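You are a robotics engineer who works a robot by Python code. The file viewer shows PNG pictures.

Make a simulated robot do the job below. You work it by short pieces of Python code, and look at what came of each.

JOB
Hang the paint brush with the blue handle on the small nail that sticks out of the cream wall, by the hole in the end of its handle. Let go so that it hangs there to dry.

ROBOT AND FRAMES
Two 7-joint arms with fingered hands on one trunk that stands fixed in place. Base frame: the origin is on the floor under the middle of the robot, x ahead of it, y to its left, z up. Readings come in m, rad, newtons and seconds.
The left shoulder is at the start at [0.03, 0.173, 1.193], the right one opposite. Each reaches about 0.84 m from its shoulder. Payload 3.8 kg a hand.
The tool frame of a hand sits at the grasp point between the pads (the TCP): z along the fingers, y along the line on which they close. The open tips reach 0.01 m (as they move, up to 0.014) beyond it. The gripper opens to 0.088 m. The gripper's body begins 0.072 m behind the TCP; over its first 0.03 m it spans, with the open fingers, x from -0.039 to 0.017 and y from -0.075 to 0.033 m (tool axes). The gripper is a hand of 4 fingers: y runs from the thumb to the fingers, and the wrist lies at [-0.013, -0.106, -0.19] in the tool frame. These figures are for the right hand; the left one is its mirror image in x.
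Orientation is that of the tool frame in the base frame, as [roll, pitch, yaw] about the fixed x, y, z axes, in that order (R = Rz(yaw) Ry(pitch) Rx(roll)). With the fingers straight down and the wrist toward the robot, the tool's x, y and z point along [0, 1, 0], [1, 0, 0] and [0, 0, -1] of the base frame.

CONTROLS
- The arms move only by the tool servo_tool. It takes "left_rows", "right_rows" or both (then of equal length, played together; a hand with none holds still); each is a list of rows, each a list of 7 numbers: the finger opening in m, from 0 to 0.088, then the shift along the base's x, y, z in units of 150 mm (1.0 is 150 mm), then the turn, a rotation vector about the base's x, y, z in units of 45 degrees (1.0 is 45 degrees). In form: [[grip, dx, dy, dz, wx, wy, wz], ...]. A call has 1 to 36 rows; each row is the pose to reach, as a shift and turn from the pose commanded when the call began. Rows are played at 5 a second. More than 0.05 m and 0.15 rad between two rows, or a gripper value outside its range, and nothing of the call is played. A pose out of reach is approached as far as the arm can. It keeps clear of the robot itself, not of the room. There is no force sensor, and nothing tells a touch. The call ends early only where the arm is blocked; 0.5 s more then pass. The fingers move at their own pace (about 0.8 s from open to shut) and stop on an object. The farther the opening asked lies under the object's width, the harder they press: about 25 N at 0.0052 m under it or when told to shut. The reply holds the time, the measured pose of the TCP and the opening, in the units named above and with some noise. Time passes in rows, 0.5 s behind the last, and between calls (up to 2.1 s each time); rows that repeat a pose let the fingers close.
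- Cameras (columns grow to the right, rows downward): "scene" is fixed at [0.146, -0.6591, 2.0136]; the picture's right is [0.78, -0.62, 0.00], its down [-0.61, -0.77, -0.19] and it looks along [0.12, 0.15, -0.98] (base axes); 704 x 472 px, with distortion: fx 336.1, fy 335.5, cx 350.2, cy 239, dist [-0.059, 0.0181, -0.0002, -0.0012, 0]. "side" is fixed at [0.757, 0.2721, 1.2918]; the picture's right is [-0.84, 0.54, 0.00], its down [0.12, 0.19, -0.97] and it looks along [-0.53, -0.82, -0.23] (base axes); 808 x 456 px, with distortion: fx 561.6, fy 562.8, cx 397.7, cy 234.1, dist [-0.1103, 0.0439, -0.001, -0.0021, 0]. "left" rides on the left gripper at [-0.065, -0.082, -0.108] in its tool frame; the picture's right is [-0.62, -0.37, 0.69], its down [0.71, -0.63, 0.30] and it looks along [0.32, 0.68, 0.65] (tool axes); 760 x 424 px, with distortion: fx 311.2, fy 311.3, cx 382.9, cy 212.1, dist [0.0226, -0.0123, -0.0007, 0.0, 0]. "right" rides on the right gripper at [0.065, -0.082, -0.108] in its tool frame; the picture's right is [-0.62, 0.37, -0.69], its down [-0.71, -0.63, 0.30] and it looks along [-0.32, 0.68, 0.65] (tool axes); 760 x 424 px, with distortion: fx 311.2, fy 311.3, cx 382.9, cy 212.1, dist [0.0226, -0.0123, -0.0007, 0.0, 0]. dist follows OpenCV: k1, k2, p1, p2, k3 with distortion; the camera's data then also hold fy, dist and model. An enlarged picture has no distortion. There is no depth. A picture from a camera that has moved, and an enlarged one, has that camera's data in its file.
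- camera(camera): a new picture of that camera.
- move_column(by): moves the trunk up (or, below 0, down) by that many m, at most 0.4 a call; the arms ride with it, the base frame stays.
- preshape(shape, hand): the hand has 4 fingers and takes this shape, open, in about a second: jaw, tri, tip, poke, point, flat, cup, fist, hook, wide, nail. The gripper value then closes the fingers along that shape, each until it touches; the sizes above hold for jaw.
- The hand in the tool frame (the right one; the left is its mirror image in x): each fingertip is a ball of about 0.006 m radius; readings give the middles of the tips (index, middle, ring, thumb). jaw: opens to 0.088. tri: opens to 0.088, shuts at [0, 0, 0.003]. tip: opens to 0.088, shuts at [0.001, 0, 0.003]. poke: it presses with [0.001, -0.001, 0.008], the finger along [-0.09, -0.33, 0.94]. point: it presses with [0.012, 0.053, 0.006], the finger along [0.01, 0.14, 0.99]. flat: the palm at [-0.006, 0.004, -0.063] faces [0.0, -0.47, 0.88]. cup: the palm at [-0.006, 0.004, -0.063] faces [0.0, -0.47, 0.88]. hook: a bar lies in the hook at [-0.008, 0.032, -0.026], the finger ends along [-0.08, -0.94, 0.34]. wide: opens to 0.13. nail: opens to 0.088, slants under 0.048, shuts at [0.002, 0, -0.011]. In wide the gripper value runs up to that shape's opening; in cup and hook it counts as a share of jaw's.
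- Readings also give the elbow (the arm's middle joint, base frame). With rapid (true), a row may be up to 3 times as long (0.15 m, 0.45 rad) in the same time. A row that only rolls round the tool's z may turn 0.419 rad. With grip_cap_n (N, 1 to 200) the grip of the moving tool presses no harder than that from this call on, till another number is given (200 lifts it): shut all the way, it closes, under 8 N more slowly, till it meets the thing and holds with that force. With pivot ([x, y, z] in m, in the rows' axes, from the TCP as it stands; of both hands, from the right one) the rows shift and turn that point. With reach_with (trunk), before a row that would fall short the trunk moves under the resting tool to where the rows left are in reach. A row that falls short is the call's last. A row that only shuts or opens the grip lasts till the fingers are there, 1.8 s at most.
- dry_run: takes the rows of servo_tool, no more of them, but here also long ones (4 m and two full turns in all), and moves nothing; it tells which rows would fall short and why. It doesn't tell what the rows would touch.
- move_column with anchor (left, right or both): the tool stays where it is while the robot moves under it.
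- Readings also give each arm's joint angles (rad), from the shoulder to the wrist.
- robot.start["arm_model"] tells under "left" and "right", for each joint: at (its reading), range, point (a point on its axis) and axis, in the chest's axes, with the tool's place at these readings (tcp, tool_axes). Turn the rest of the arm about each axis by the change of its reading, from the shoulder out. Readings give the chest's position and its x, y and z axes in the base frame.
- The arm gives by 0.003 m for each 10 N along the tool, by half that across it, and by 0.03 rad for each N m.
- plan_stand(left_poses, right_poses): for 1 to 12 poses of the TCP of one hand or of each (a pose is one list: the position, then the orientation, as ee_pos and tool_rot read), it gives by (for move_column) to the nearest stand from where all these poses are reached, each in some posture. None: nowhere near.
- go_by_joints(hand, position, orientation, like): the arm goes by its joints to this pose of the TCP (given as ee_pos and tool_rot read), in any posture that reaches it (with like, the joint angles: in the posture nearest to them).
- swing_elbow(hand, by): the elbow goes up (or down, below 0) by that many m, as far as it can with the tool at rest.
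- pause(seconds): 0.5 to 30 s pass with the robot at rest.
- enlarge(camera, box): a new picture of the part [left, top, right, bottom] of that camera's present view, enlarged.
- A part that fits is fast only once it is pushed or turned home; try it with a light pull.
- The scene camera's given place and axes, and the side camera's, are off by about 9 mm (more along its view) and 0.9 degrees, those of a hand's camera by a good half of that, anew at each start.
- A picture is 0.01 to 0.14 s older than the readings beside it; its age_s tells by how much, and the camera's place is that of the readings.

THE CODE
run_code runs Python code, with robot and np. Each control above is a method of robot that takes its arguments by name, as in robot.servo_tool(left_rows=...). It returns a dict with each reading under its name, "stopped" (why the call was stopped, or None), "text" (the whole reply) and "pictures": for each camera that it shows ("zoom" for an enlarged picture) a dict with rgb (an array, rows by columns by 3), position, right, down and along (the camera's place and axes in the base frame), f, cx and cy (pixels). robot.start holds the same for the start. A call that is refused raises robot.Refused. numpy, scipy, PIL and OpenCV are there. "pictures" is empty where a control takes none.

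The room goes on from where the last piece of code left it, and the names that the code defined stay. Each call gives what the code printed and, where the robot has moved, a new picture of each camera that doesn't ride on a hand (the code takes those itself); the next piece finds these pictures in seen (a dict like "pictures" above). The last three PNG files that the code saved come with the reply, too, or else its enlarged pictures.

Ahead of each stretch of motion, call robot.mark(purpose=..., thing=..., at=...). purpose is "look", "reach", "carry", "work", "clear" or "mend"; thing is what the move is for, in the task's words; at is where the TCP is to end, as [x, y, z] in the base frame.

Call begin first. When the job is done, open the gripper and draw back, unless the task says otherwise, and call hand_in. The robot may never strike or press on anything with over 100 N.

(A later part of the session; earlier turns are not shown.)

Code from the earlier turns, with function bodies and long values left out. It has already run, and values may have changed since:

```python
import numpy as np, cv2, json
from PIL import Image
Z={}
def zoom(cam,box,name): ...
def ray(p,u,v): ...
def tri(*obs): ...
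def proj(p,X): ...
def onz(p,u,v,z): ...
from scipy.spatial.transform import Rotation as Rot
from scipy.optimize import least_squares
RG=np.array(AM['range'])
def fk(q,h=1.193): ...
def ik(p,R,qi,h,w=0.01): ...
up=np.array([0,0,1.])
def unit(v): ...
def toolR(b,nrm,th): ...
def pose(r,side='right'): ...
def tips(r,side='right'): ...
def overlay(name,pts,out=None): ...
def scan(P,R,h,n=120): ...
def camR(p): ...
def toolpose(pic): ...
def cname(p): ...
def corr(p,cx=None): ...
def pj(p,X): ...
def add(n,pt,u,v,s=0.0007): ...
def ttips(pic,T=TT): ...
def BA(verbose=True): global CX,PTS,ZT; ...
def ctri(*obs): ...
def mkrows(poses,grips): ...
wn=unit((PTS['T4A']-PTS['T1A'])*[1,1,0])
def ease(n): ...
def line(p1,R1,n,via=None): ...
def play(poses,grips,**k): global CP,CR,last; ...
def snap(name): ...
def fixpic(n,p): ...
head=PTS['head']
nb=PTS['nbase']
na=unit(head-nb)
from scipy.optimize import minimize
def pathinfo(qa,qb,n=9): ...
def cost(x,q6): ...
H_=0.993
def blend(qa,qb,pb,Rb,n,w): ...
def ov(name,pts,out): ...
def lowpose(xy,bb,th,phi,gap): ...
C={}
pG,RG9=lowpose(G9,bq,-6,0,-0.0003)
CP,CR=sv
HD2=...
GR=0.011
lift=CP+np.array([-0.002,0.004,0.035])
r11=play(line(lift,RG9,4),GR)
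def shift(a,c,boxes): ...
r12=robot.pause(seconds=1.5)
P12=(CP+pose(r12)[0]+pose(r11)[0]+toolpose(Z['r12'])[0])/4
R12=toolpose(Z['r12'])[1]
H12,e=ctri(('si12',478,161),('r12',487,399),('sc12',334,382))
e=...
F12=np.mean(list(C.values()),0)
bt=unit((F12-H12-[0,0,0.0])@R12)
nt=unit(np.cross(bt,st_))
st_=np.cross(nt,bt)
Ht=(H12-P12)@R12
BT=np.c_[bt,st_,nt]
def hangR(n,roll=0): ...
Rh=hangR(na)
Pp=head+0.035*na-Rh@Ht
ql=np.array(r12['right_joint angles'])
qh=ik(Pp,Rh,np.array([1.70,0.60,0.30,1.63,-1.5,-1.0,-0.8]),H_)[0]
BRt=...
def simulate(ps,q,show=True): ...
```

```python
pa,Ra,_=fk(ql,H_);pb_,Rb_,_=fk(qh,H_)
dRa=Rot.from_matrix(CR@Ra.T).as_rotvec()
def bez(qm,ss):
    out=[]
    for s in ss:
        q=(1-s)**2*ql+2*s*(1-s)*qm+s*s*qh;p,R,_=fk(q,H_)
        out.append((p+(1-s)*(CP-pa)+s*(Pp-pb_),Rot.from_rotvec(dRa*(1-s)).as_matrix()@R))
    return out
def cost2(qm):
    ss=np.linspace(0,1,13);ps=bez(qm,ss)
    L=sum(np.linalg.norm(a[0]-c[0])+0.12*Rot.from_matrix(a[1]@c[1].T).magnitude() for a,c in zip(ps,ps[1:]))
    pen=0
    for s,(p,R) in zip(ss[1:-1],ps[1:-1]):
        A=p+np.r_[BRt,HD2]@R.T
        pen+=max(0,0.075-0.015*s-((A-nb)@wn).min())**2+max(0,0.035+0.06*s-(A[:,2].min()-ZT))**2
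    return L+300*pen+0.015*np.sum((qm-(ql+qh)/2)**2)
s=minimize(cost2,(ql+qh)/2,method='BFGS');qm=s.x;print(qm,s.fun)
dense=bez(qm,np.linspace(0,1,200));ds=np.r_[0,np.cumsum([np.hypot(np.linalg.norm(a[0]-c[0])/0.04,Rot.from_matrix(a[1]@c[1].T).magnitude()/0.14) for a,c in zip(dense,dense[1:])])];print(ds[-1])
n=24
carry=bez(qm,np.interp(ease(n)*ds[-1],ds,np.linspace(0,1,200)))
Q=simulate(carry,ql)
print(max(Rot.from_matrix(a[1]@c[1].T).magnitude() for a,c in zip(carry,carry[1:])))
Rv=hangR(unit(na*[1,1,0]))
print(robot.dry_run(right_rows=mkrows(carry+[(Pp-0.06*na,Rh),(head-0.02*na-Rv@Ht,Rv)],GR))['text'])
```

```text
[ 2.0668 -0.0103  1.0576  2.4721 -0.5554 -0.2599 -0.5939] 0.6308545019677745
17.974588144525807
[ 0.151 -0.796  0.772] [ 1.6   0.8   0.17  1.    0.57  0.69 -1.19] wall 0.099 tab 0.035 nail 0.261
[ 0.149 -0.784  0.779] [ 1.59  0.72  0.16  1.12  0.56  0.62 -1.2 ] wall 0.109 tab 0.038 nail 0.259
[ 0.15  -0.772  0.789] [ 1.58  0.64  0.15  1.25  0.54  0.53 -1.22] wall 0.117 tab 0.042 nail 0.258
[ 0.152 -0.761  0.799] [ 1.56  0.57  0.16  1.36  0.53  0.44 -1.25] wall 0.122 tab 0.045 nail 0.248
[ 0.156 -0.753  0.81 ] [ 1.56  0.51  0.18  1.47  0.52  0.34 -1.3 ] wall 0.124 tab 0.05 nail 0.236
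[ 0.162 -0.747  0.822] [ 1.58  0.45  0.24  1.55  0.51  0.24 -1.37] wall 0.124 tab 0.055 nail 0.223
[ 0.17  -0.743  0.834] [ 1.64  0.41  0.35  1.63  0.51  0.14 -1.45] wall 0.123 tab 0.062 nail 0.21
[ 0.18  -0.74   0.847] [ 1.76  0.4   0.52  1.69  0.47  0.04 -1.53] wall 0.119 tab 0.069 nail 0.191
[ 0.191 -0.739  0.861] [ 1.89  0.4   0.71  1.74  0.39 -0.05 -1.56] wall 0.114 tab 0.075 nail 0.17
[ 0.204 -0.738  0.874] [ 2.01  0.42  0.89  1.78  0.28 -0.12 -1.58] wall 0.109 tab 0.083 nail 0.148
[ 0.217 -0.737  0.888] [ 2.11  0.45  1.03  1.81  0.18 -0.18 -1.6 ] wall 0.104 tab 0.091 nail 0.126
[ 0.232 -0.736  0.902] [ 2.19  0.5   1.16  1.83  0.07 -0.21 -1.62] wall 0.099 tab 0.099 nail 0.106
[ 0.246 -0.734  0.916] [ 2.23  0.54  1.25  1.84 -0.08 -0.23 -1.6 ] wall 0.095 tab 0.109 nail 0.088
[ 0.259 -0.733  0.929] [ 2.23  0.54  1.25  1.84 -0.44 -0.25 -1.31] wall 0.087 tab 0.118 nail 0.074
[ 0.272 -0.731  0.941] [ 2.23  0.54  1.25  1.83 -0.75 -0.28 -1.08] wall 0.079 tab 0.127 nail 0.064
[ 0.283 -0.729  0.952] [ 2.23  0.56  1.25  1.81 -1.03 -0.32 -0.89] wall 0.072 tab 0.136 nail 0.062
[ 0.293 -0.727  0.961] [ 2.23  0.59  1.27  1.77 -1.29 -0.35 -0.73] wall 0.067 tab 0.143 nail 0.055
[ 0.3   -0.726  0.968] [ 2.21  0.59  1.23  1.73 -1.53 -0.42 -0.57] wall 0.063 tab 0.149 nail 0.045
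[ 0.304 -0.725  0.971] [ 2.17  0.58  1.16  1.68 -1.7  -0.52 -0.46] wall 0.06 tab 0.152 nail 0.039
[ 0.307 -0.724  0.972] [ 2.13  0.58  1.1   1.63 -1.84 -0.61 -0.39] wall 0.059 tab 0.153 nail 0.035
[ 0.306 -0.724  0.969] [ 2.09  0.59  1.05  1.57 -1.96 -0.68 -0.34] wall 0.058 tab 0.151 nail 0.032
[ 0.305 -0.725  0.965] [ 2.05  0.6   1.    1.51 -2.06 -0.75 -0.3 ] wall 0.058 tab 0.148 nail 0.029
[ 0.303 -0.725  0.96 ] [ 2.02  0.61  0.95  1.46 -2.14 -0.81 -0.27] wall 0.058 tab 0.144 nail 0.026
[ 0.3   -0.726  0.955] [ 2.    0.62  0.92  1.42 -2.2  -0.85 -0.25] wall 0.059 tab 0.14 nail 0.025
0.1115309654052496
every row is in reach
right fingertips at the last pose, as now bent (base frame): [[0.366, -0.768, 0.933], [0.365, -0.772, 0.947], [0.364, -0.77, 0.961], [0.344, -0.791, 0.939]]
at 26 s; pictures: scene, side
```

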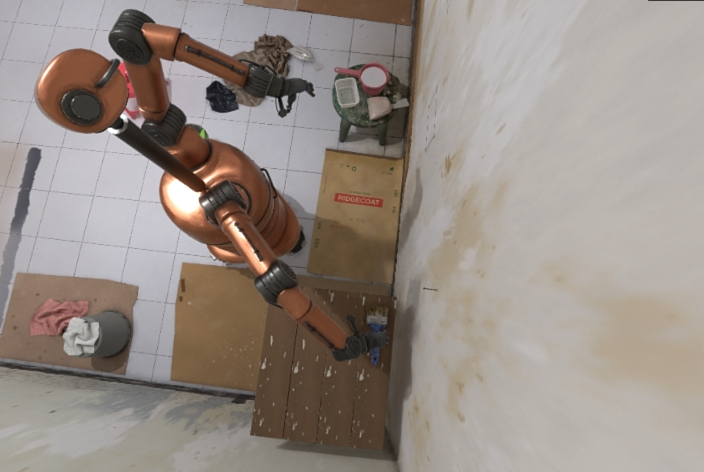

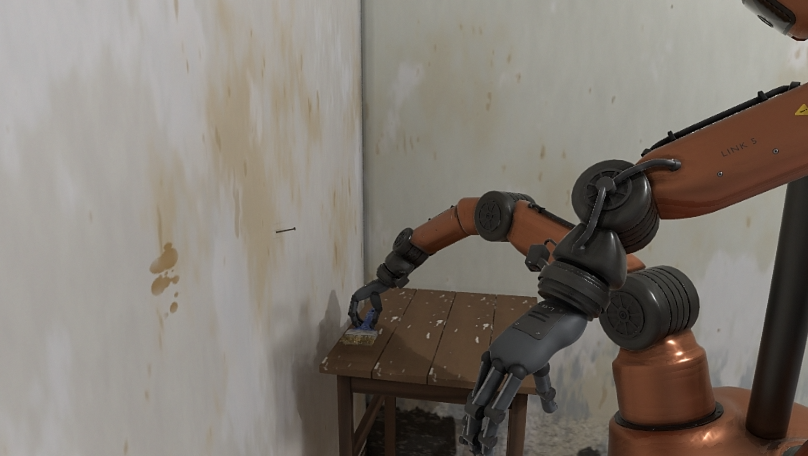

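```python
def mk(qm,n=22):
    ss=np.linspace(0,1,120);dense=bez(qm,ss);ds=np.r_[0,np.cumsum([np.hypot(np.linalg.norm(a[0]-c[0])/0.04,Rot.from_matrix(a[1]@c[1].T).magnitude()/0.14) for a,c in zip(dense,dense[1:])])]
    return bez(qm,np.interp(ease(n)*ds[-1],ds,ss)),ds[-1]
best=[]
for q6m,q3m in [(-0.5,0.6),(-0.7,0.6),(-0.7,0.3),(-0.9,0.5)]:
    f=lambda x:cost2(np.r_[x[:2],q3m,x[2:4],q6m,x[4]])
    s=minimize(f,qm[[0,1,3,4,6]],method='BFGS');x=s.x;qq=np.r_[x[:2],q3m,x[2:4],q6m,x[4]]
    c,L=mk(qq);Q=simulate(c,ql,False)
    print(qq.round(2),round(s.fun,3),round(L,1),'margin',np.minimum(Q-RG[:,0],RG[:,1]-Q).min(0).round(2),'maxstep',np.abs(np.diff(Q,axis=0)).max().round(2),Q[-1].round(2));best.append(qq)
carry,_=mk(best[1]);Q=simulate(carry,ql)
```

```text
[ 1.7  -0.09  0.6   2.5  -0.39 -0.5  -0.44] 0.646 18.6 margin [0.02 1.26 1.32 0.71 0.67 1.15 1.68] maxstep 0.28 [ 1.99  0.61  0.91  1.42 -2.19 -0.86 -0.25]
[ 1.7  -0.05  0.6   2.49 -0.27 -0.7  -0.4 ] 0.669 19.1 margin [0.02 1.26 1.3  0.72 0.67 1.15 1.73] maxstep 0.27 [ 1.99  0.61  0.91  1.42 -2.19 -0.86 -0.25]
[ 1.45 -0.12  0.3   2.51 -0.28 -0.7  -0.34] 0.68 19.3 margin [0.02 1.26 1.33 0.71 0.68 1.15 1.8 ] maxstep 0.26 [ 1.99  0.61  0.9   1.42 -2.18 -0.86 -0.26]
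[ 1.61 -0.05  0.5   2.52 -0.16 -0.9  -0.35] 0.705 20.0 margin [0.02 1.25 1.29 0.7  0.68 1.15 1.8 ] maxstep 0.26 [ 1.99  0.61  0.9   1.42 -2.18 -0.86 -0.26]
[ 0.155 -0.801  0.772] [ 1.59  0.8   0.16  1.    0.56  0.66 -1.17] wall 0.094 tab 0.034 nail 0.255
[ 0.155 -0.794  0.78 ] [ 1.56  0.72  0.13  1.13  0.56  0.54 -1.15] wall 0.099 tab 0.036 nail 0.248
[ 0.156 -0.787  0.791] [ 1.53  0.64  0.12  1.27  0.55  0.41 -1.15] wall 0.104 tab 0.04 nail 0.244
[ 0.159 -0.779  0.805] [ 1.51  0.56  0.14  1.4   0.55  0.26 -1.18] wall 0.107 tab 0.048 nail 0.241
[ 0.164 -0.774  0.821] [ 1.55  0.49  0.22  1.52  0.54  0.11 -1.24] wall 0.109 tab 0.055 nail 0.223
[ 0.172 -0.77   0.838] [ 1.67  0.45  0.4   1.61  0.47 -0.03 -1.27] wall 0.108 tab 0.064 nail 0.203
[ 0.183 -0.766  0.857] [ 1.8   0.43  0.59  1.69  0.34 -0.16 -1.26] wall 0.106 tab 0.074 nail 0.18
[ 0.196 -0.763  0.875] [ 1.91  0.43  0.76  1.75  0.2  -0.25 -1.22] wall 0.101 tab 0.086 nail 0.157
[ 0.211 -0.76   0.894] [ 2.01  0.44  0.89  1.79  0.05 -0.33 -1.19] wall 0.095 tab 0.098 nail 0.133
[ 0.227 -0.756  0.911] [ 2.09  0.46  1.01  1.83 -0.1  -0.38 -1.17] wall 0.089 tab 0.11 nail 0.107
[ 0.244 -0.751  0.928] [ 2.16  0.49  1.12  1.84 -0.24 -0.41 -1.16] wall 0.084 tab 0.123 nail 0.081
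[ 0.26  -0.745  0.944] [ 2.22  0.54  1.22  1.85 -0.39 -0.42 -1.16] wall 0.079 tab 0.134 nail 0.06
[ 0.276 -0.739  0.958] [ 2.23  0.56  1.25  1.84 -0.62 -0.43 -1.04] wall 0.076 tab 0.145 nail 0.048
[ 0.29  -0.732  0.97 ] [ 2.23  0.57  1.26  1.82 -0.88 -0.45 -0.89] wall 0.074 tab 0.153 nail 0.048
[ 0.301 -0.726  0.978] [ 2.23  0.6   1.27  1.79 -1.14 -0.46 -0.75] wall 0.072 tab 0.16 nail 0.045
[ 0.309 -0.721  0.983] [ 2.21  0.61  1.25  1.75 -1.41 -0.5  -0.59] wall 0.066 tab 0.163 nail 0.043
[ 0.314 -0.718  0.984] [ 2.17  0.6   1.18  1.69 -1.62 -0.58 -0.46] wall 0.062 tab 0.163 nail 0.044
[ 0.315 -0.717  0.981] [ 2.13  0.59  1.11  1.63 -1.79 -0.65 -0.38] wall 0.06 tab 0.16 nail 0.039
[ 0.313 -0.718  0.976] [ 2.09  0.59  1.05  1.57 -1.93 -0.72 -0.32] wall 0.058 tab 0.156 nail 0.035
[ 0.309 -0.72   0.969] [ 2.05  0.6   0.99  1.51 -2.04 -0.78 -0.29] wall 0.058 tab 0.15 nail 0.031
[ 0.305 -0.723  0.961] [ 2.02  0.61  0.94  1.46 -2.12 -0.82 -0.27] wall 0.058 tab 0.145 nail 0.027
[ 0.3   -0.726  0.955] [ 1.99  0.61  0.91  1.42 -2.19 -0.86 -0.25] wall 0.059 tab 0.14 nail 0.025
at 26 s; pictures: none, as the robot has not moved
```

```python
qq=best[1];ss=np.linspace(0,1,160);dense=bez(qq,ss)
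ds=np.r_[0,np.cumsum([np.hypot(np.linalg.norm(a[0]-c[0])/0.04,Rot.from_matrix(a[1]@c[1].T).magnitude()/0.14) for a,c in zip(dense,dense[1:])])]
f1=0.36
part1=bez(qq,np.interp(ease(9)*f1*ds[-1],ds,ss));part2=bez(qq,np.interp((f1+(1-f1)*ease(16))*ds[-1],ds,ss))
print(robot.dry_run(right_rows=mkrows(part1+part2+[(Pp-0.06*na,Rh)],GR))['text'])
print(max(Rot.from_matrix(a[1]@c[1].T).magnitude() for a,c in zip(part1+part2,(part1+part2)[1:])))
robot.mark(purpose='carry',thing='paint brush with the blue handle',at=[float(x) for x in Pp])
r13=play(part1,GR);print(r13['right_fingertips'])
snap('r13')
zoom('right',[240,150,460,380],'r13_b')
shift('r12_b','r13_b',[(130,120,230,220),(280,30,350,110),(300,170,380,240)])
shift('r12','r13',[(450,380,495,415)])
```

```text
every row is in reach
right fingertips at the last pose, as now bent (base frame): [[0.354, -0.755, 0.934], [0.355, -0.761, 0.947], [0.357, -0.763, 0.962], [0.333, -0.779, 0.94]]
0.1263963208402682
stopped None t 28.0 pos [ 0.204  -0.7613  0.8856] err [0.0008 0.0002 0.001 ] rot err [ 0.0053  0.0001 -0.0055] grip 0.0157 q [2.005, 0.443, 0.89, 1.773, 0.22, -0.288, -1.321]
[[0.0038, 0.0162, 0.0031], [-0.0092, 0.0122, 0.0025], [-0.0228, 0.0132, -0.0007], [-0.0002, -0.0157, 0.0021]]
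r13_b {'position': array([ 0.1887, -0.6171,  0.9222]), 'right': array([ 0.0035, -0.2177,  0.976 ]), 'down': array([-0.9589, -0.2777, -0.0585]), 'along': array([ 0.2838, -0.9357, -0.2097]), 'f': 572.6, 'cx': 439.9, 'cy': 114.0, 'age_s': 0.134, 'rgb': (422, 760, 3)}
(130, 120) -3 0 0.95
(280, 30) -3 2 0.88
(300, 170) -2 0 0.99
(450, 380) 0 2 0.77
at 28 s; pictures: scene, side, r13.png, r13_b.png
```

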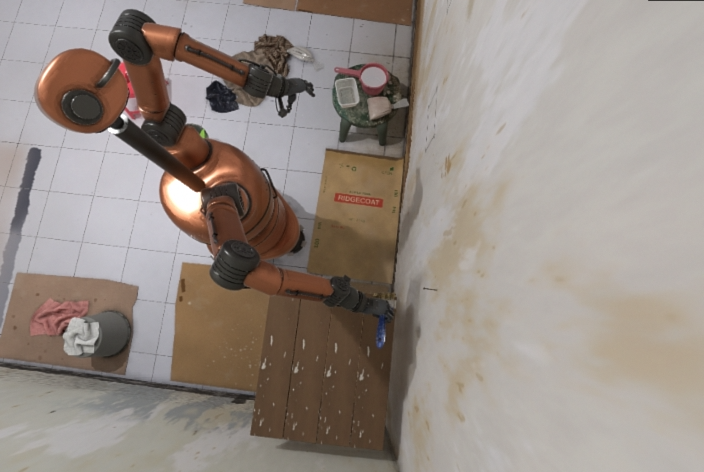

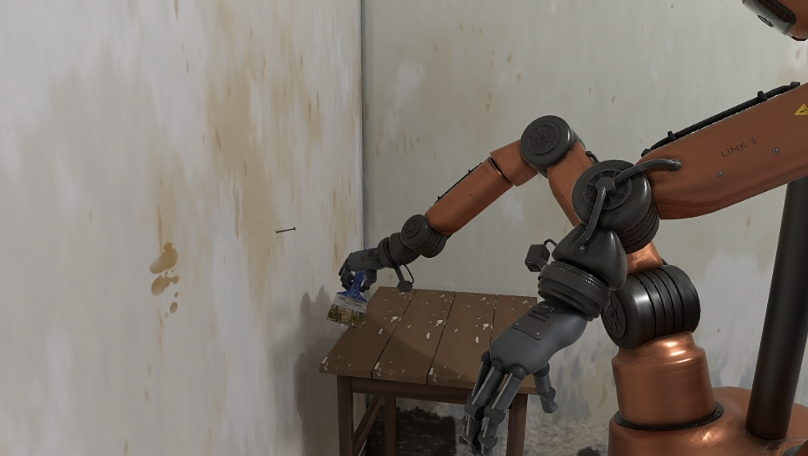

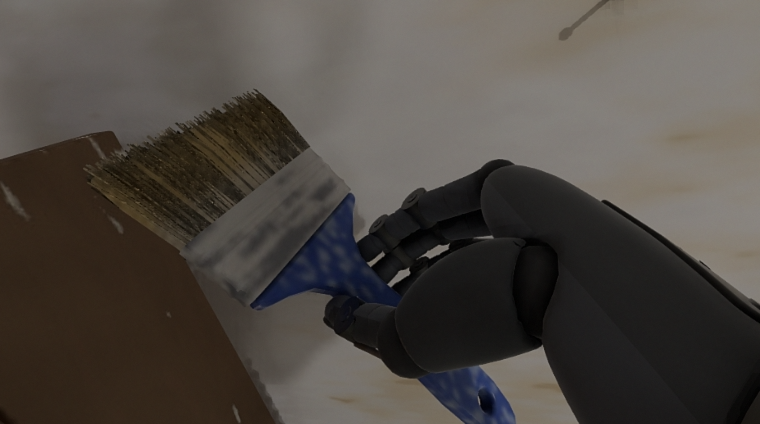

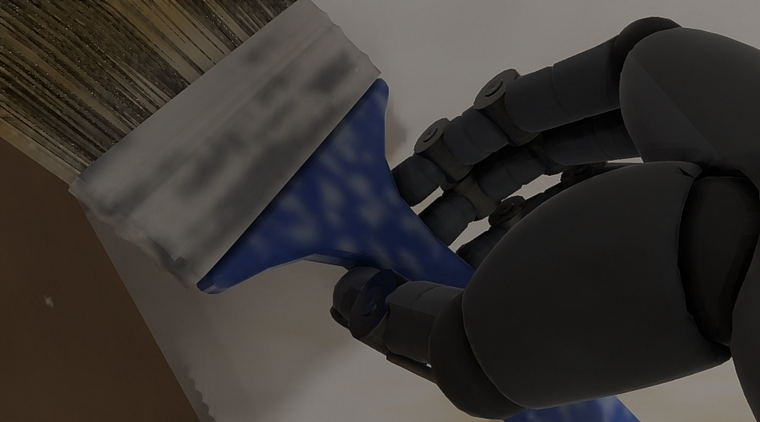

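```python
d=robot.dry_run(right_rows=mkrows(part2+[(Pp-0.06*na,Rh),(head-0.02*na-Rv@Ht,Rv)],GR));print(d['text']);assert 'every row' in d['text']
robot.mark(purpose='carry',thing='paint brush with the blue handle',at=[float(x) for x in Pp])
r14=play(part2,GR);print(r14['right_fingertips'])
snap('r14')
shift('r13','r14',[(450,380,495,415),(220,200,290,260)])
zoom('side',[265,200,345,330],'si14')
zoom('scene',[390,262,450,312],'sc14')
```

```text
every row is in reach
right fingertips at the last pose, as now bent (base frame): [[0.366, -0.769, 0.934], [0.365, -0.772, 0.947], [0.364, -0.77, 0.962], [0.344, -0.791, 0.939]]
stopped None t 31.7 pos [ 0.3001 -0.7262  0.9539] err [-0.0002 -0.0004 -0.0007] rot err [0.0051 0.0055 0.0006] grip 0.0158 q [2.033, 0.644, 0.993, 1.417, -2.271, -0.827, -0.204]
[[0.0047, 0.0159, 0.0024], [-0.0092, 0.0122, 0.0025], [-0.0241, 0.014, 0.0001], [-0.0009, -0.0148, 0.0019]]
(450, 380) -1 -8 0.78
(220, 200) -2 5 0.78
si14 {'position': array([0.757 , 0.2721, 1.2918]), 'right': array([-0.8403,  0.5421,  0.    ]), 'down': array([ 0.1246,  0.1931, -0.9732]), 'along': array([-0.5276, -0.8178, -0.2298]), 'f': 1955.7, 'cx': 728.6, 'cy': 118.9, 'age_s': 0.138, 'rgb': (455, 808, 3)}
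sc14 {'position': array([ 0.146 , -0.6591,  2.0136]), 'right': array([ 0.7821, -0.6232,  0.    ]), 'down': array([-0.612 , -0.768 , -0.1887]), 'along': array([ 0.1176,  0.1476, -0.982 ]), 'f': 3140.3, 'cx': -304.9, 'cy': -215.5, 'age_s': 0.115, 'rgb': (474, 704, 3)}
at 32 s; pictures: scene, side, r14.png, si14.png, sc14.png
```

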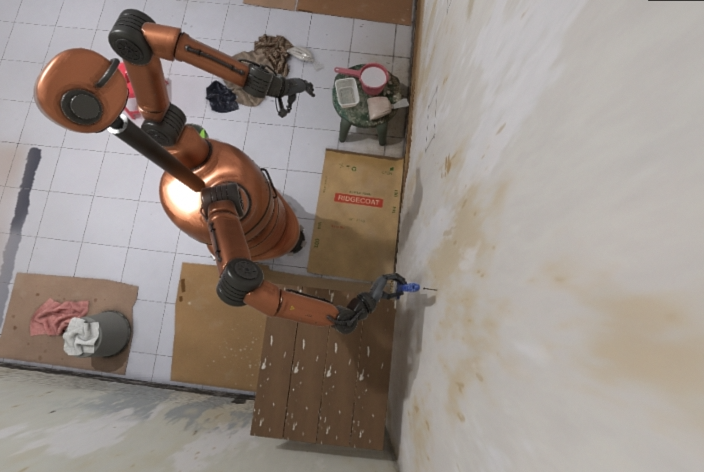

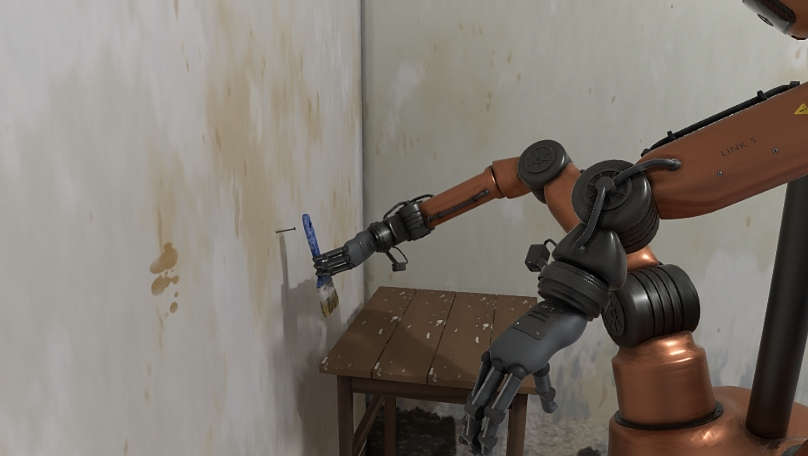

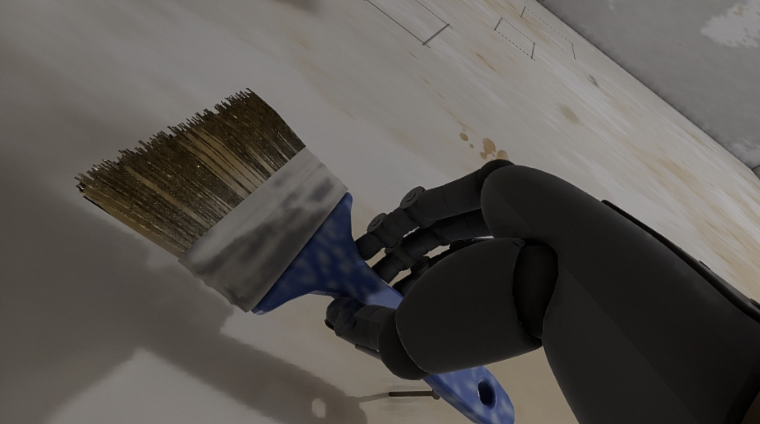

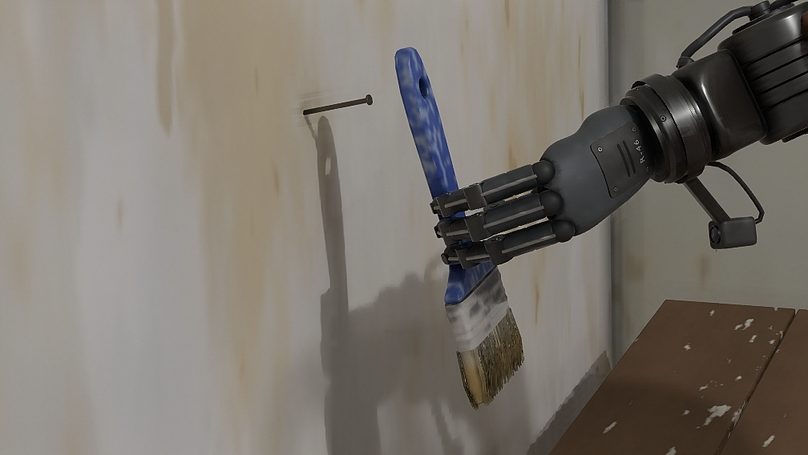

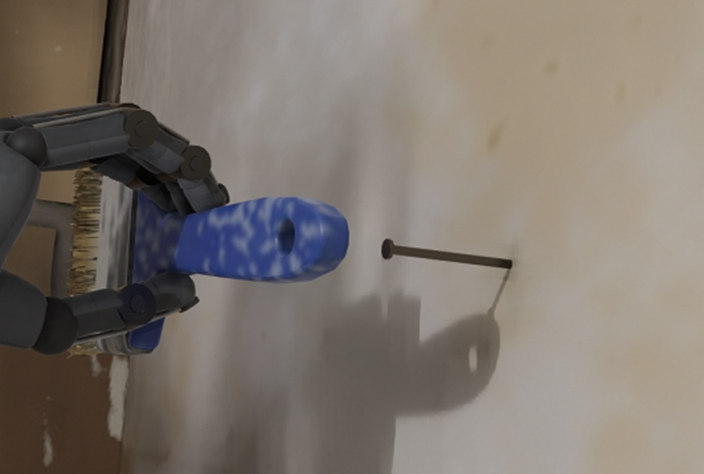

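```python
zoom('side',[270,208,325,245],'si14_h')
zoom('scene',[403,277,441,302],'sc14_h')
zoom('right',[375,355,525,424],'r14_h')
```

```text
si14_h {'position': array([0.757 , 0.2721, 1.2918]), 'right': array([-0.8403,  0.5421,  0.    ]), 'down': array([ 0.1246,  0.1931, -0.9732]), 'along': array([-0.5276, -0.8178, -0.2298]), 'f': 6884.2, 'cx': 1636.3, 'cy': 320.7, 'age_s': 0.138, 'rgb': (455, 808, 3)}
sc14_h {'position': array([ 0.146 , -0.6591,  2.0136]), 'right': array([ 0.7821, -0.6232,  0.    ]), 'down': array([-0.612 , -0.768 , -0.1887]), 'along': array([ 0.1176,  0.1476, -0.982 ]), 'f': 5058.4, 'cx': -735.5, 'cy': -528.7, 'age_s': 0.115, 'rgb': (474, 704, 3)}
r14_h {'position': array([ 0.1529, -0.7034,  0.9333]), 'right': array([-0.0493,  0.5782,  0.8144]), 'down': array([-0.0274, -0.8159,  0.5776]), 'along': array([0.9984, 0.0062, 0.0561]), 'f': 1586.1, 'cx': 40.2, 'cy': -676.2, 'age_s': 0.127, 'rgb': (422, 760, 3)}
at 32 s; pictures: si14_h.png, sc14_h.png, r14_h.png
```

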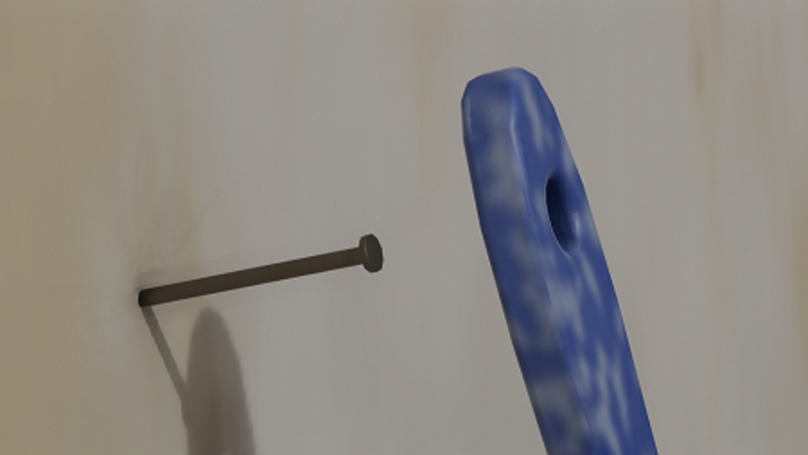

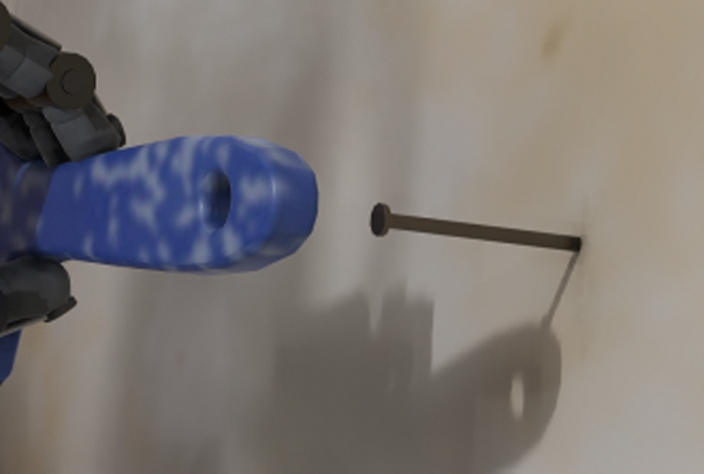

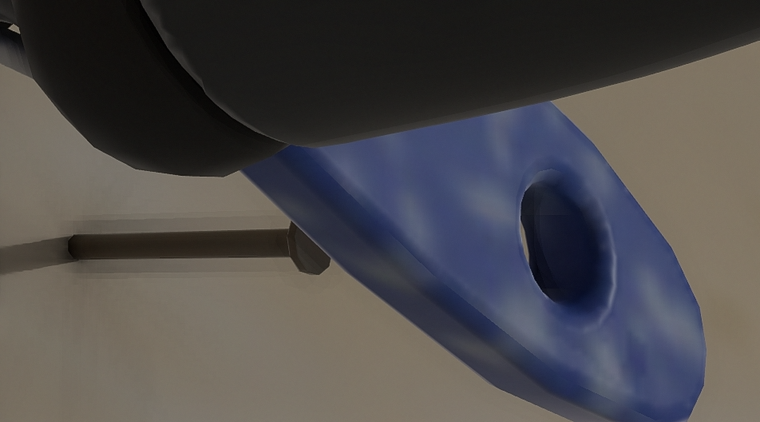

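```python
P14=(CP+pose(r14)[0]+toolpose(Z['r14'])[0])/3;R14=toolpose(Z['r14'])[1]
for n in ['r14','r14_h']:fixpic(n,P14)
hd,e=ctri(('si14_h',373,253),('sc14_h',379,220));print('head',hd,e,head)
bs,e=ctri(('si14_h',143,298),('sc14_h',579,244));print('base',bs,e)
ho,e=ctri(('si14_h',564,210),('sc14_h',216,199));print('hole',ho,e)
ax=unit(hd-bs);e1=unit(np.cross(up,ax));e2=np.cross(ax,e1);NF=np.c_[ax,e1,e2];print(ax,e1,e2,np.linalg.norm(hd-bs))
print('hole in nail frame',(ho-hd)@NF)
pc=corr(Z['r14_h'])
for nm,X,uv in [('head',hd,(313,249)),('base',bs,(74,247)),('hole',ho,(568,248))]:
    print(nm,pj(pc,X).round(1),uv,((pj(pc,X)-uv)/pc['f']*((X-pc['position'])@pc['along'])))
print('hole tool',(ho-P14)@R14,Ht)
# brush orientation from the hand camera: PnP on ferrule corners + hole, in the brush's own frame
MB=np.array([(C[n]-F12)@R12@BT for n in ['wb','rb','wf','rf']]+[(H12-F12)@R12@BT]);print(MB)
def pnp(name,uvs,extra=()):
    p=corr(Z[name])
    def f(x):
        R=Rot.from_rotvec(x[3:]).as_matrix()@R14@BT;X=x[:3]+(MB-MB[4])@R.T
        return np.r_[np.ravel([proj(p,X[i])-uvs[i] for i in range(5)]),(x[:3]-ho)/0.001]
    s=least_squares(f,np.r_[ho,0,0,0]);return s.x,s.fun.round(1)
print([proj(corr(Z['r12']),C[n]).round() for n in ['wb','rb','wf','rf']])
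Image.fromarray(np.clip(cv2.resize(np.r_[Z['r12']['rgb'][130:330,160:380],Z['r14']['rgb'][130:330,160:380]],None,fx=2.5,fy=2.5,interpolation=cv2.INTER_CUBIC)*1.8,0,255).astype(np.uint8)).save('cmp.png')
```

```text
head [ 0.3386 -0.7645  1.0322] [0.0001, 0.0001] [ 0.339  -0.7645  1.0323]
base [ 0.3676 -0.7931  1.0226] [0.0001, 0.0001]
hole [ 0.3151 -0.7411  1.041 ] [0.0003, 0.0003]
[-0.6926  0.6838  0.2296] [-0.7026 -0.7116  0.    ] [ 0.1634 -0.1613  0.9733] 0.04188980623330022
hole in nail frame [ 0.0343 -0.0001  0.001 ]
head [306.7 261.7] (313, 249) [-0.0007  0.0014]
base [ 73.4 264.8] (74, 247) [-0.0001  0.0023]
hole [567.2 262.7] (568, 248) [-0.0001  0.0014]
hole tool [-0.0886 -0.0026 -0.011 ] [-0.0879 -0.0029 -0.0103]
[[-0.0145 -0.035  -0.0003]
 [-0.0131  0.0353 -0.0002]
 [ 0.0138 -0.0356  0.0003]
 [ 0.0139  0.0353  0.0002]
 [-0.1318  0.      0.    ]]
[array([350., 192.]), array([252., 305.]), array([309., 148.]), array([185., 250.])]
at 32 s; pictures: cmp.png
```

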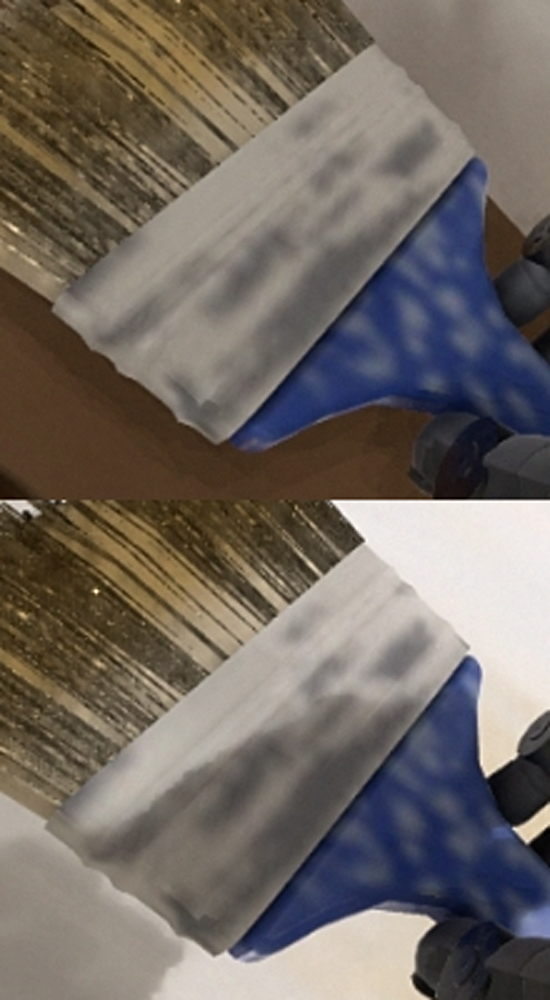

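```python
base_uv=[proj(corr(Z['r12']),C[n]) for n in ['wb','rb','wf','rf']]+[proj(corr(Z['r12']),H12)]
sh=np.array([(-1.6,-2.0),(0,4.8),(-3.6,-1.2),(-2.4,6.8),(-1,-6)])
x,f=pnp('r14',np.array(base_uv)+sh);print(x,f)
RB=Rot.from_rotvec(x[3:]).as_matrix()@R14@BT
print('brush axes in nail frame\n',NF.T@RB)
def model(Hc,RBm):
    pts=[]
    for a in np.linspace(0,2*np.pi,12,endpoint=False):pts.append(Hc+RBm@np.array([.0058*np.cos(a),.0058*np.sin(a),0]))
    for s,t in [(-0.026,0),(0,.0125),(0,-.0125),(0.02,.0135),(0.02,-.0135),(0.06,.011),(0.06,-.011)]:
        for d in [0,-0.0105]:pts.append(Hc+RBm@np.array([s,t,d]))
    pts+=list(Hc+(MB-MB[4])[:4]@RBm.T);return pts
ov('si14',model(ho,RB),'o1');ov('si14_h',model(ho,RB),'o2');ov('sc14',model(ho,RB),'o3')
```

```text
[ 0.3172 -0.74    1.0398 -0.013   0.0267  0.0195] [-0.2  0.7 -0.1  0.1  0.4 -0.2 -0.4 -0.3  0.7  0.8  2.1  1.1 -1.2]
brush axes in nail frame
 [[ 0.0249 -0.0095  0.9996]
 [ 0.0312  0.9995  0.0088]
 [-0.9992  0.031   0.0252]]
at 32 s; pictures: o1.png, o2.png, o3.png
```

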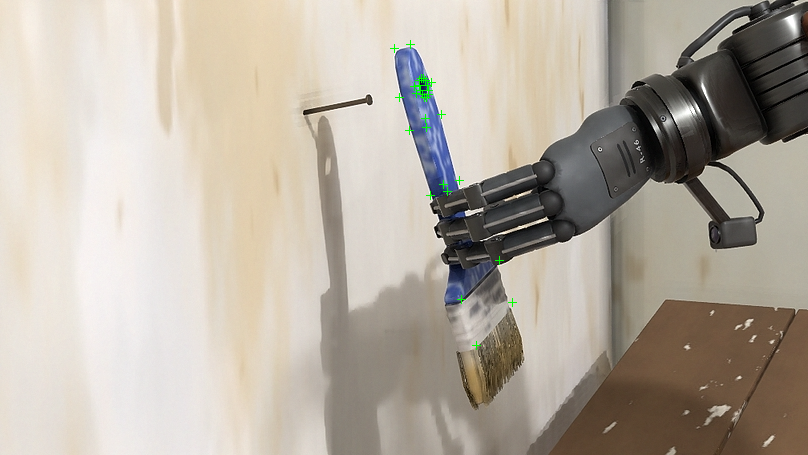

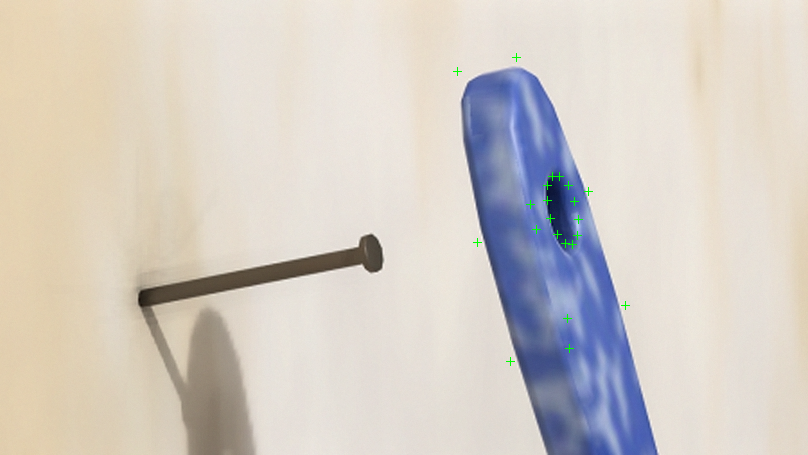

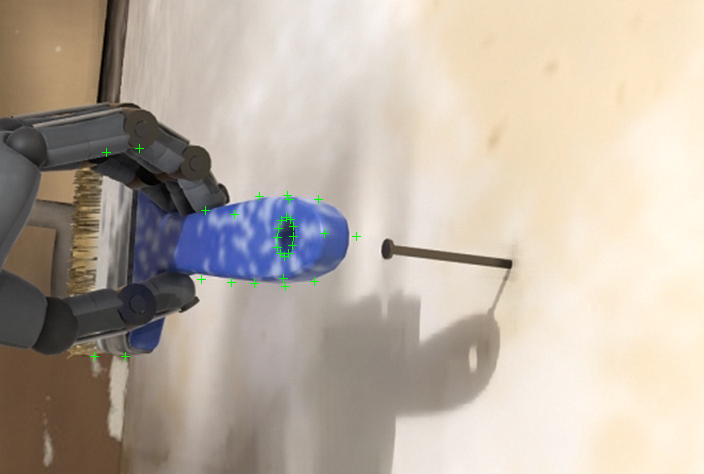

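```python
tgt=CP+NF@np.array([-0.020,0.0001,-0.0009])
robot.mark(purpose='carry',thing='paint brush with the blue handle',at=[float(x) for x in tgt])
r15=play(line(tgt,CR,4),GR);print(r15['right_fingertips'])
zoom('side',[270,208,325,245],'si15_h')
zoom('scene',[403,277,441,302],'sc15_h')
zoom('right',[375,355,525,424],'r15_h')
```

```text
stopped None t 33.0 pos [ 0.3135 -0.7385  0.9488] err [-0.0004  0.0009 -0.0003] rot err [-0.0013 -0.0035  0.0015] grip 0.0156 q [1.955, 0.686, 0.955, 1.335, -2.299, -0.824, -0.176]
[[0.0036, 0.0157, 0.0035], [-0.0092, 0.0122, 0.0025], [-0.0229, 0.0134, 0.0001], [0.0007, -0.0153, 0.0018]]
si15_h {'position': array([0.757 , 0.2721, 1.2918]), 'right': array([-0.8403,  0.5421,  0.    ]), 'down': array([ 0.1246,  0.1931, -0.9732]), 'along': array([-0.5276, -0.8178, -0.2298]), 'f': 6884.2, 'cx': 1636.3, 'cy': 320.7, 'age_s': 0.136, 'rgb': (455, 808, 3)}
sc15_h {'position': array([ 0.146 , -0.6591,  2.0136]), 'right': array([ 0.7821, -0.6232,  0.    ]), 'down': array([-0.612 , -0.768 , -0.1887]), 'along': array([ 0.1176,  0.1476, -0.982 ]), 'f': 5058.4, 'cx': -735.5, 'cy': -528.7, 'age_s': 0.112, 'rgb': (474, 704, 3)}
r15_h {'position': array([ 0.1656, -0.7159,  0.9272]), 'right': array([-0.0532,  0.5814,  0.8118]), 'down': array([-0.0317, -0.8135,  0.5806]), 'along': array([0.9981, 0.0052, 0.0618]), 'f': 1586.1, 'cx': 40.2, 'cy': -676.2, 'age_s': 0.125, 'rgb': (422, 760, 3)}
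at 33 s; pictures: scene, side, si15_h.png, sc15_h.png, r15_h.png
```

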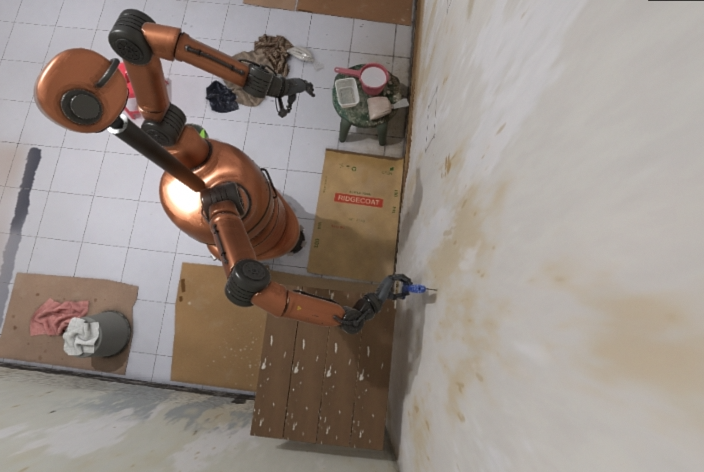

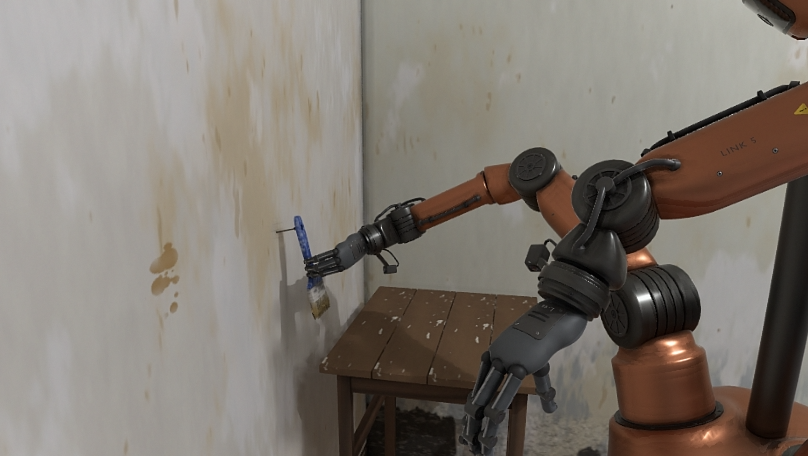

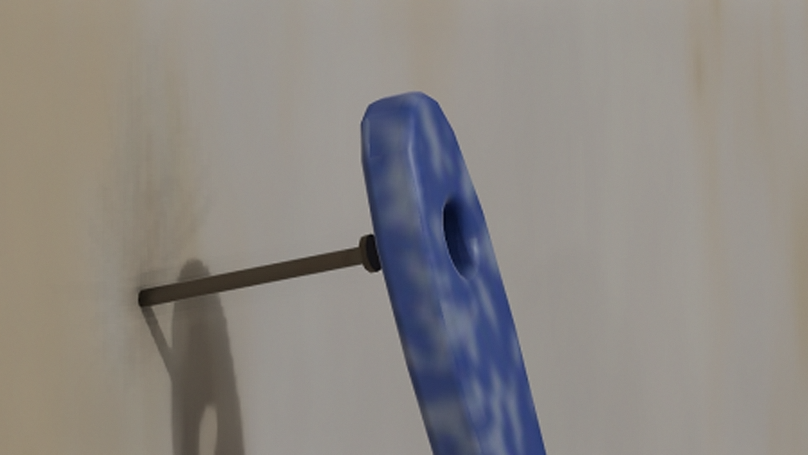

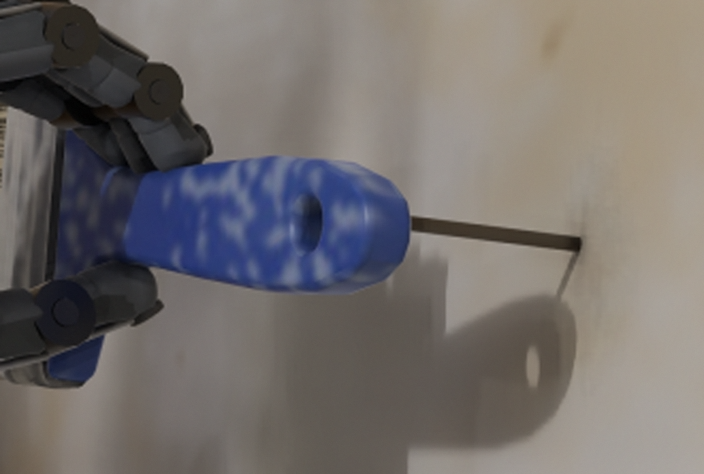

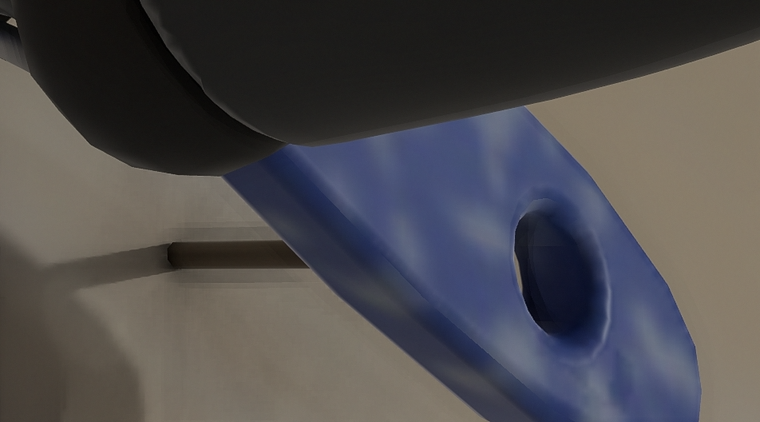

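```python
ho,e=ctri(('si15_h',462,235),('sc15_h',307,223));print('hole',ho,e,(ho-hd)@NF)
snap('r15')
shift('r14','r15',[(450,380,495,415),(220,200,290,260)])
shift('r13','r15',[(450,380,495,415),(220,200,290,260)])
shift('r14_h','r15_h',[(480,150,640,340)])
print(Z['r15']['age_s'])
```

```text
hole [ 0.3267 -0.7559  1.0354] [0.0003, 0.0003] [ 0.0149  0.0022 -0.0002]
(450, 380) -1 6 0.98
(220, 200) 4 -6 0.97
(450, 380) -2 -2 0.77
(220, 200) 2 -1 0.82
(480, 150) -7 25 0.95
0.125
at 33 s; pictures: r15.png
```

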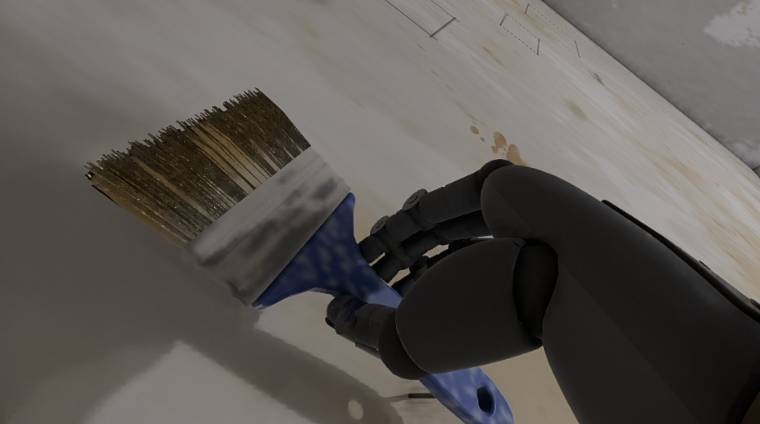

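```python
tgt=CP+NF@np.array([-0.001,-0.0021,0.0002])
robot.mark(purpose='carry',thing='paint brush with the blue handle',at=[float(x) for x in tgt])
r16=play(line(tgt,CR,2),GR);print(r16['right_fingertips'])
zoom('side',[270,208,325,245],'si16_h')
zoom('scene',[403,277,441,302],'sc16_h')
zoom('right',[375,355,525,424],'r16_h')
def track(a,c,uv,h=(45,60)):
    A=Z[a]['rgb'];B=Z[c]['rgb'];x,y=int(uv[0]),int(uv[1]);T=A[y-h[1]:y+h[1],x-h[0]:x+h[0]]
    res=cv2.matchTemplate(B,T,cv2.TM_CCOEFF_NORMED);_,v,_,l=cv2.minMaxLoc(res);return l[0]+h[0],l[1]+h[1],round(v,3)
a=track('si15_h','si16_h',(462,235),(30,60));c=track('sc15_h','sc16_h',(307,223),(45,50));print(a,c,track('r15_h','r16_h',(561,275),(70,90)))
ho,e=ctri(('si16_h',*a[:2]),('sc16_h',*c[:2]));print('hole',ho,e,(ho-hd)@NF)
```

```text
stopped None t 33.9 pos [ 0.3163 -0.74    0.9473] err [ 0.0002 -0.0013 -0.0018] rot err [-0.0013 -0.0035  0.0015] grip 0.0151 q [1.948, 0.688, 0.951, 1.333, -2.299, -0.819, -0.175]
[[0.0062, 0.0164, 0.0028], [-0.0092, 0.0122, 0.0025], [-0.022, 0.0139, 0.0007], [0.0007, -0.0153, 0.0018]]
si16_h {'position': array([0.757 , 0.2721, 1.2918]), 'right': array([-0.8403,  0.5421,  0.    ]), 'down': array([ 0.1246,  0.1931, -0.9732]), 'along': array([-0.5276, -0.8178, -0.2298]), 'f': 6884.2, 'cx': 1636.3, 'cy': 320.7, 'age_s': 0.117, 'rgb': (455, 808, 3)}
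sc16_h {'position': array([ 0.146 , -0.6591,  2.0136]), 'right': array([ 0.7821, -0.6232,  0.    ]), 'down': array([-0.612 , -0.768 , -0.1887]), 'along': array([ 0.1176,  0.1476, -0.982 ]), 'f': 5058.4, 'cx': -735.5, 'cy': -528.7, 'age_s': 0.128, 'rgb': (474, 704, 3)}
r16_h {'position': array([ 0.1699, -0.7155,  0.9276]), 'right': array([-0.054 ,  0.5824,  0.8111]), 'down': array([-0.0323, -0.8129,  0.5814]), 'along': array([0.998 , 0.0052, 0.0627]), 'f': 1586.1, 'cx': 40.2, 'cy': -676.2, 'age_s': 0.14, 'rgb': (422, 760, 3)}
(437, 243, 0.993) (322, 201, 0.972) (555, 244, 0.983)
hole [ 0.3317 -0.7546  1.035 ] [0.0003, 0.0003] [ 0.0122 -0.0022 -0.    ]
at 34 s; pictures: scene, side, si16_h.png, sc16_h.png, r16_h.png
```

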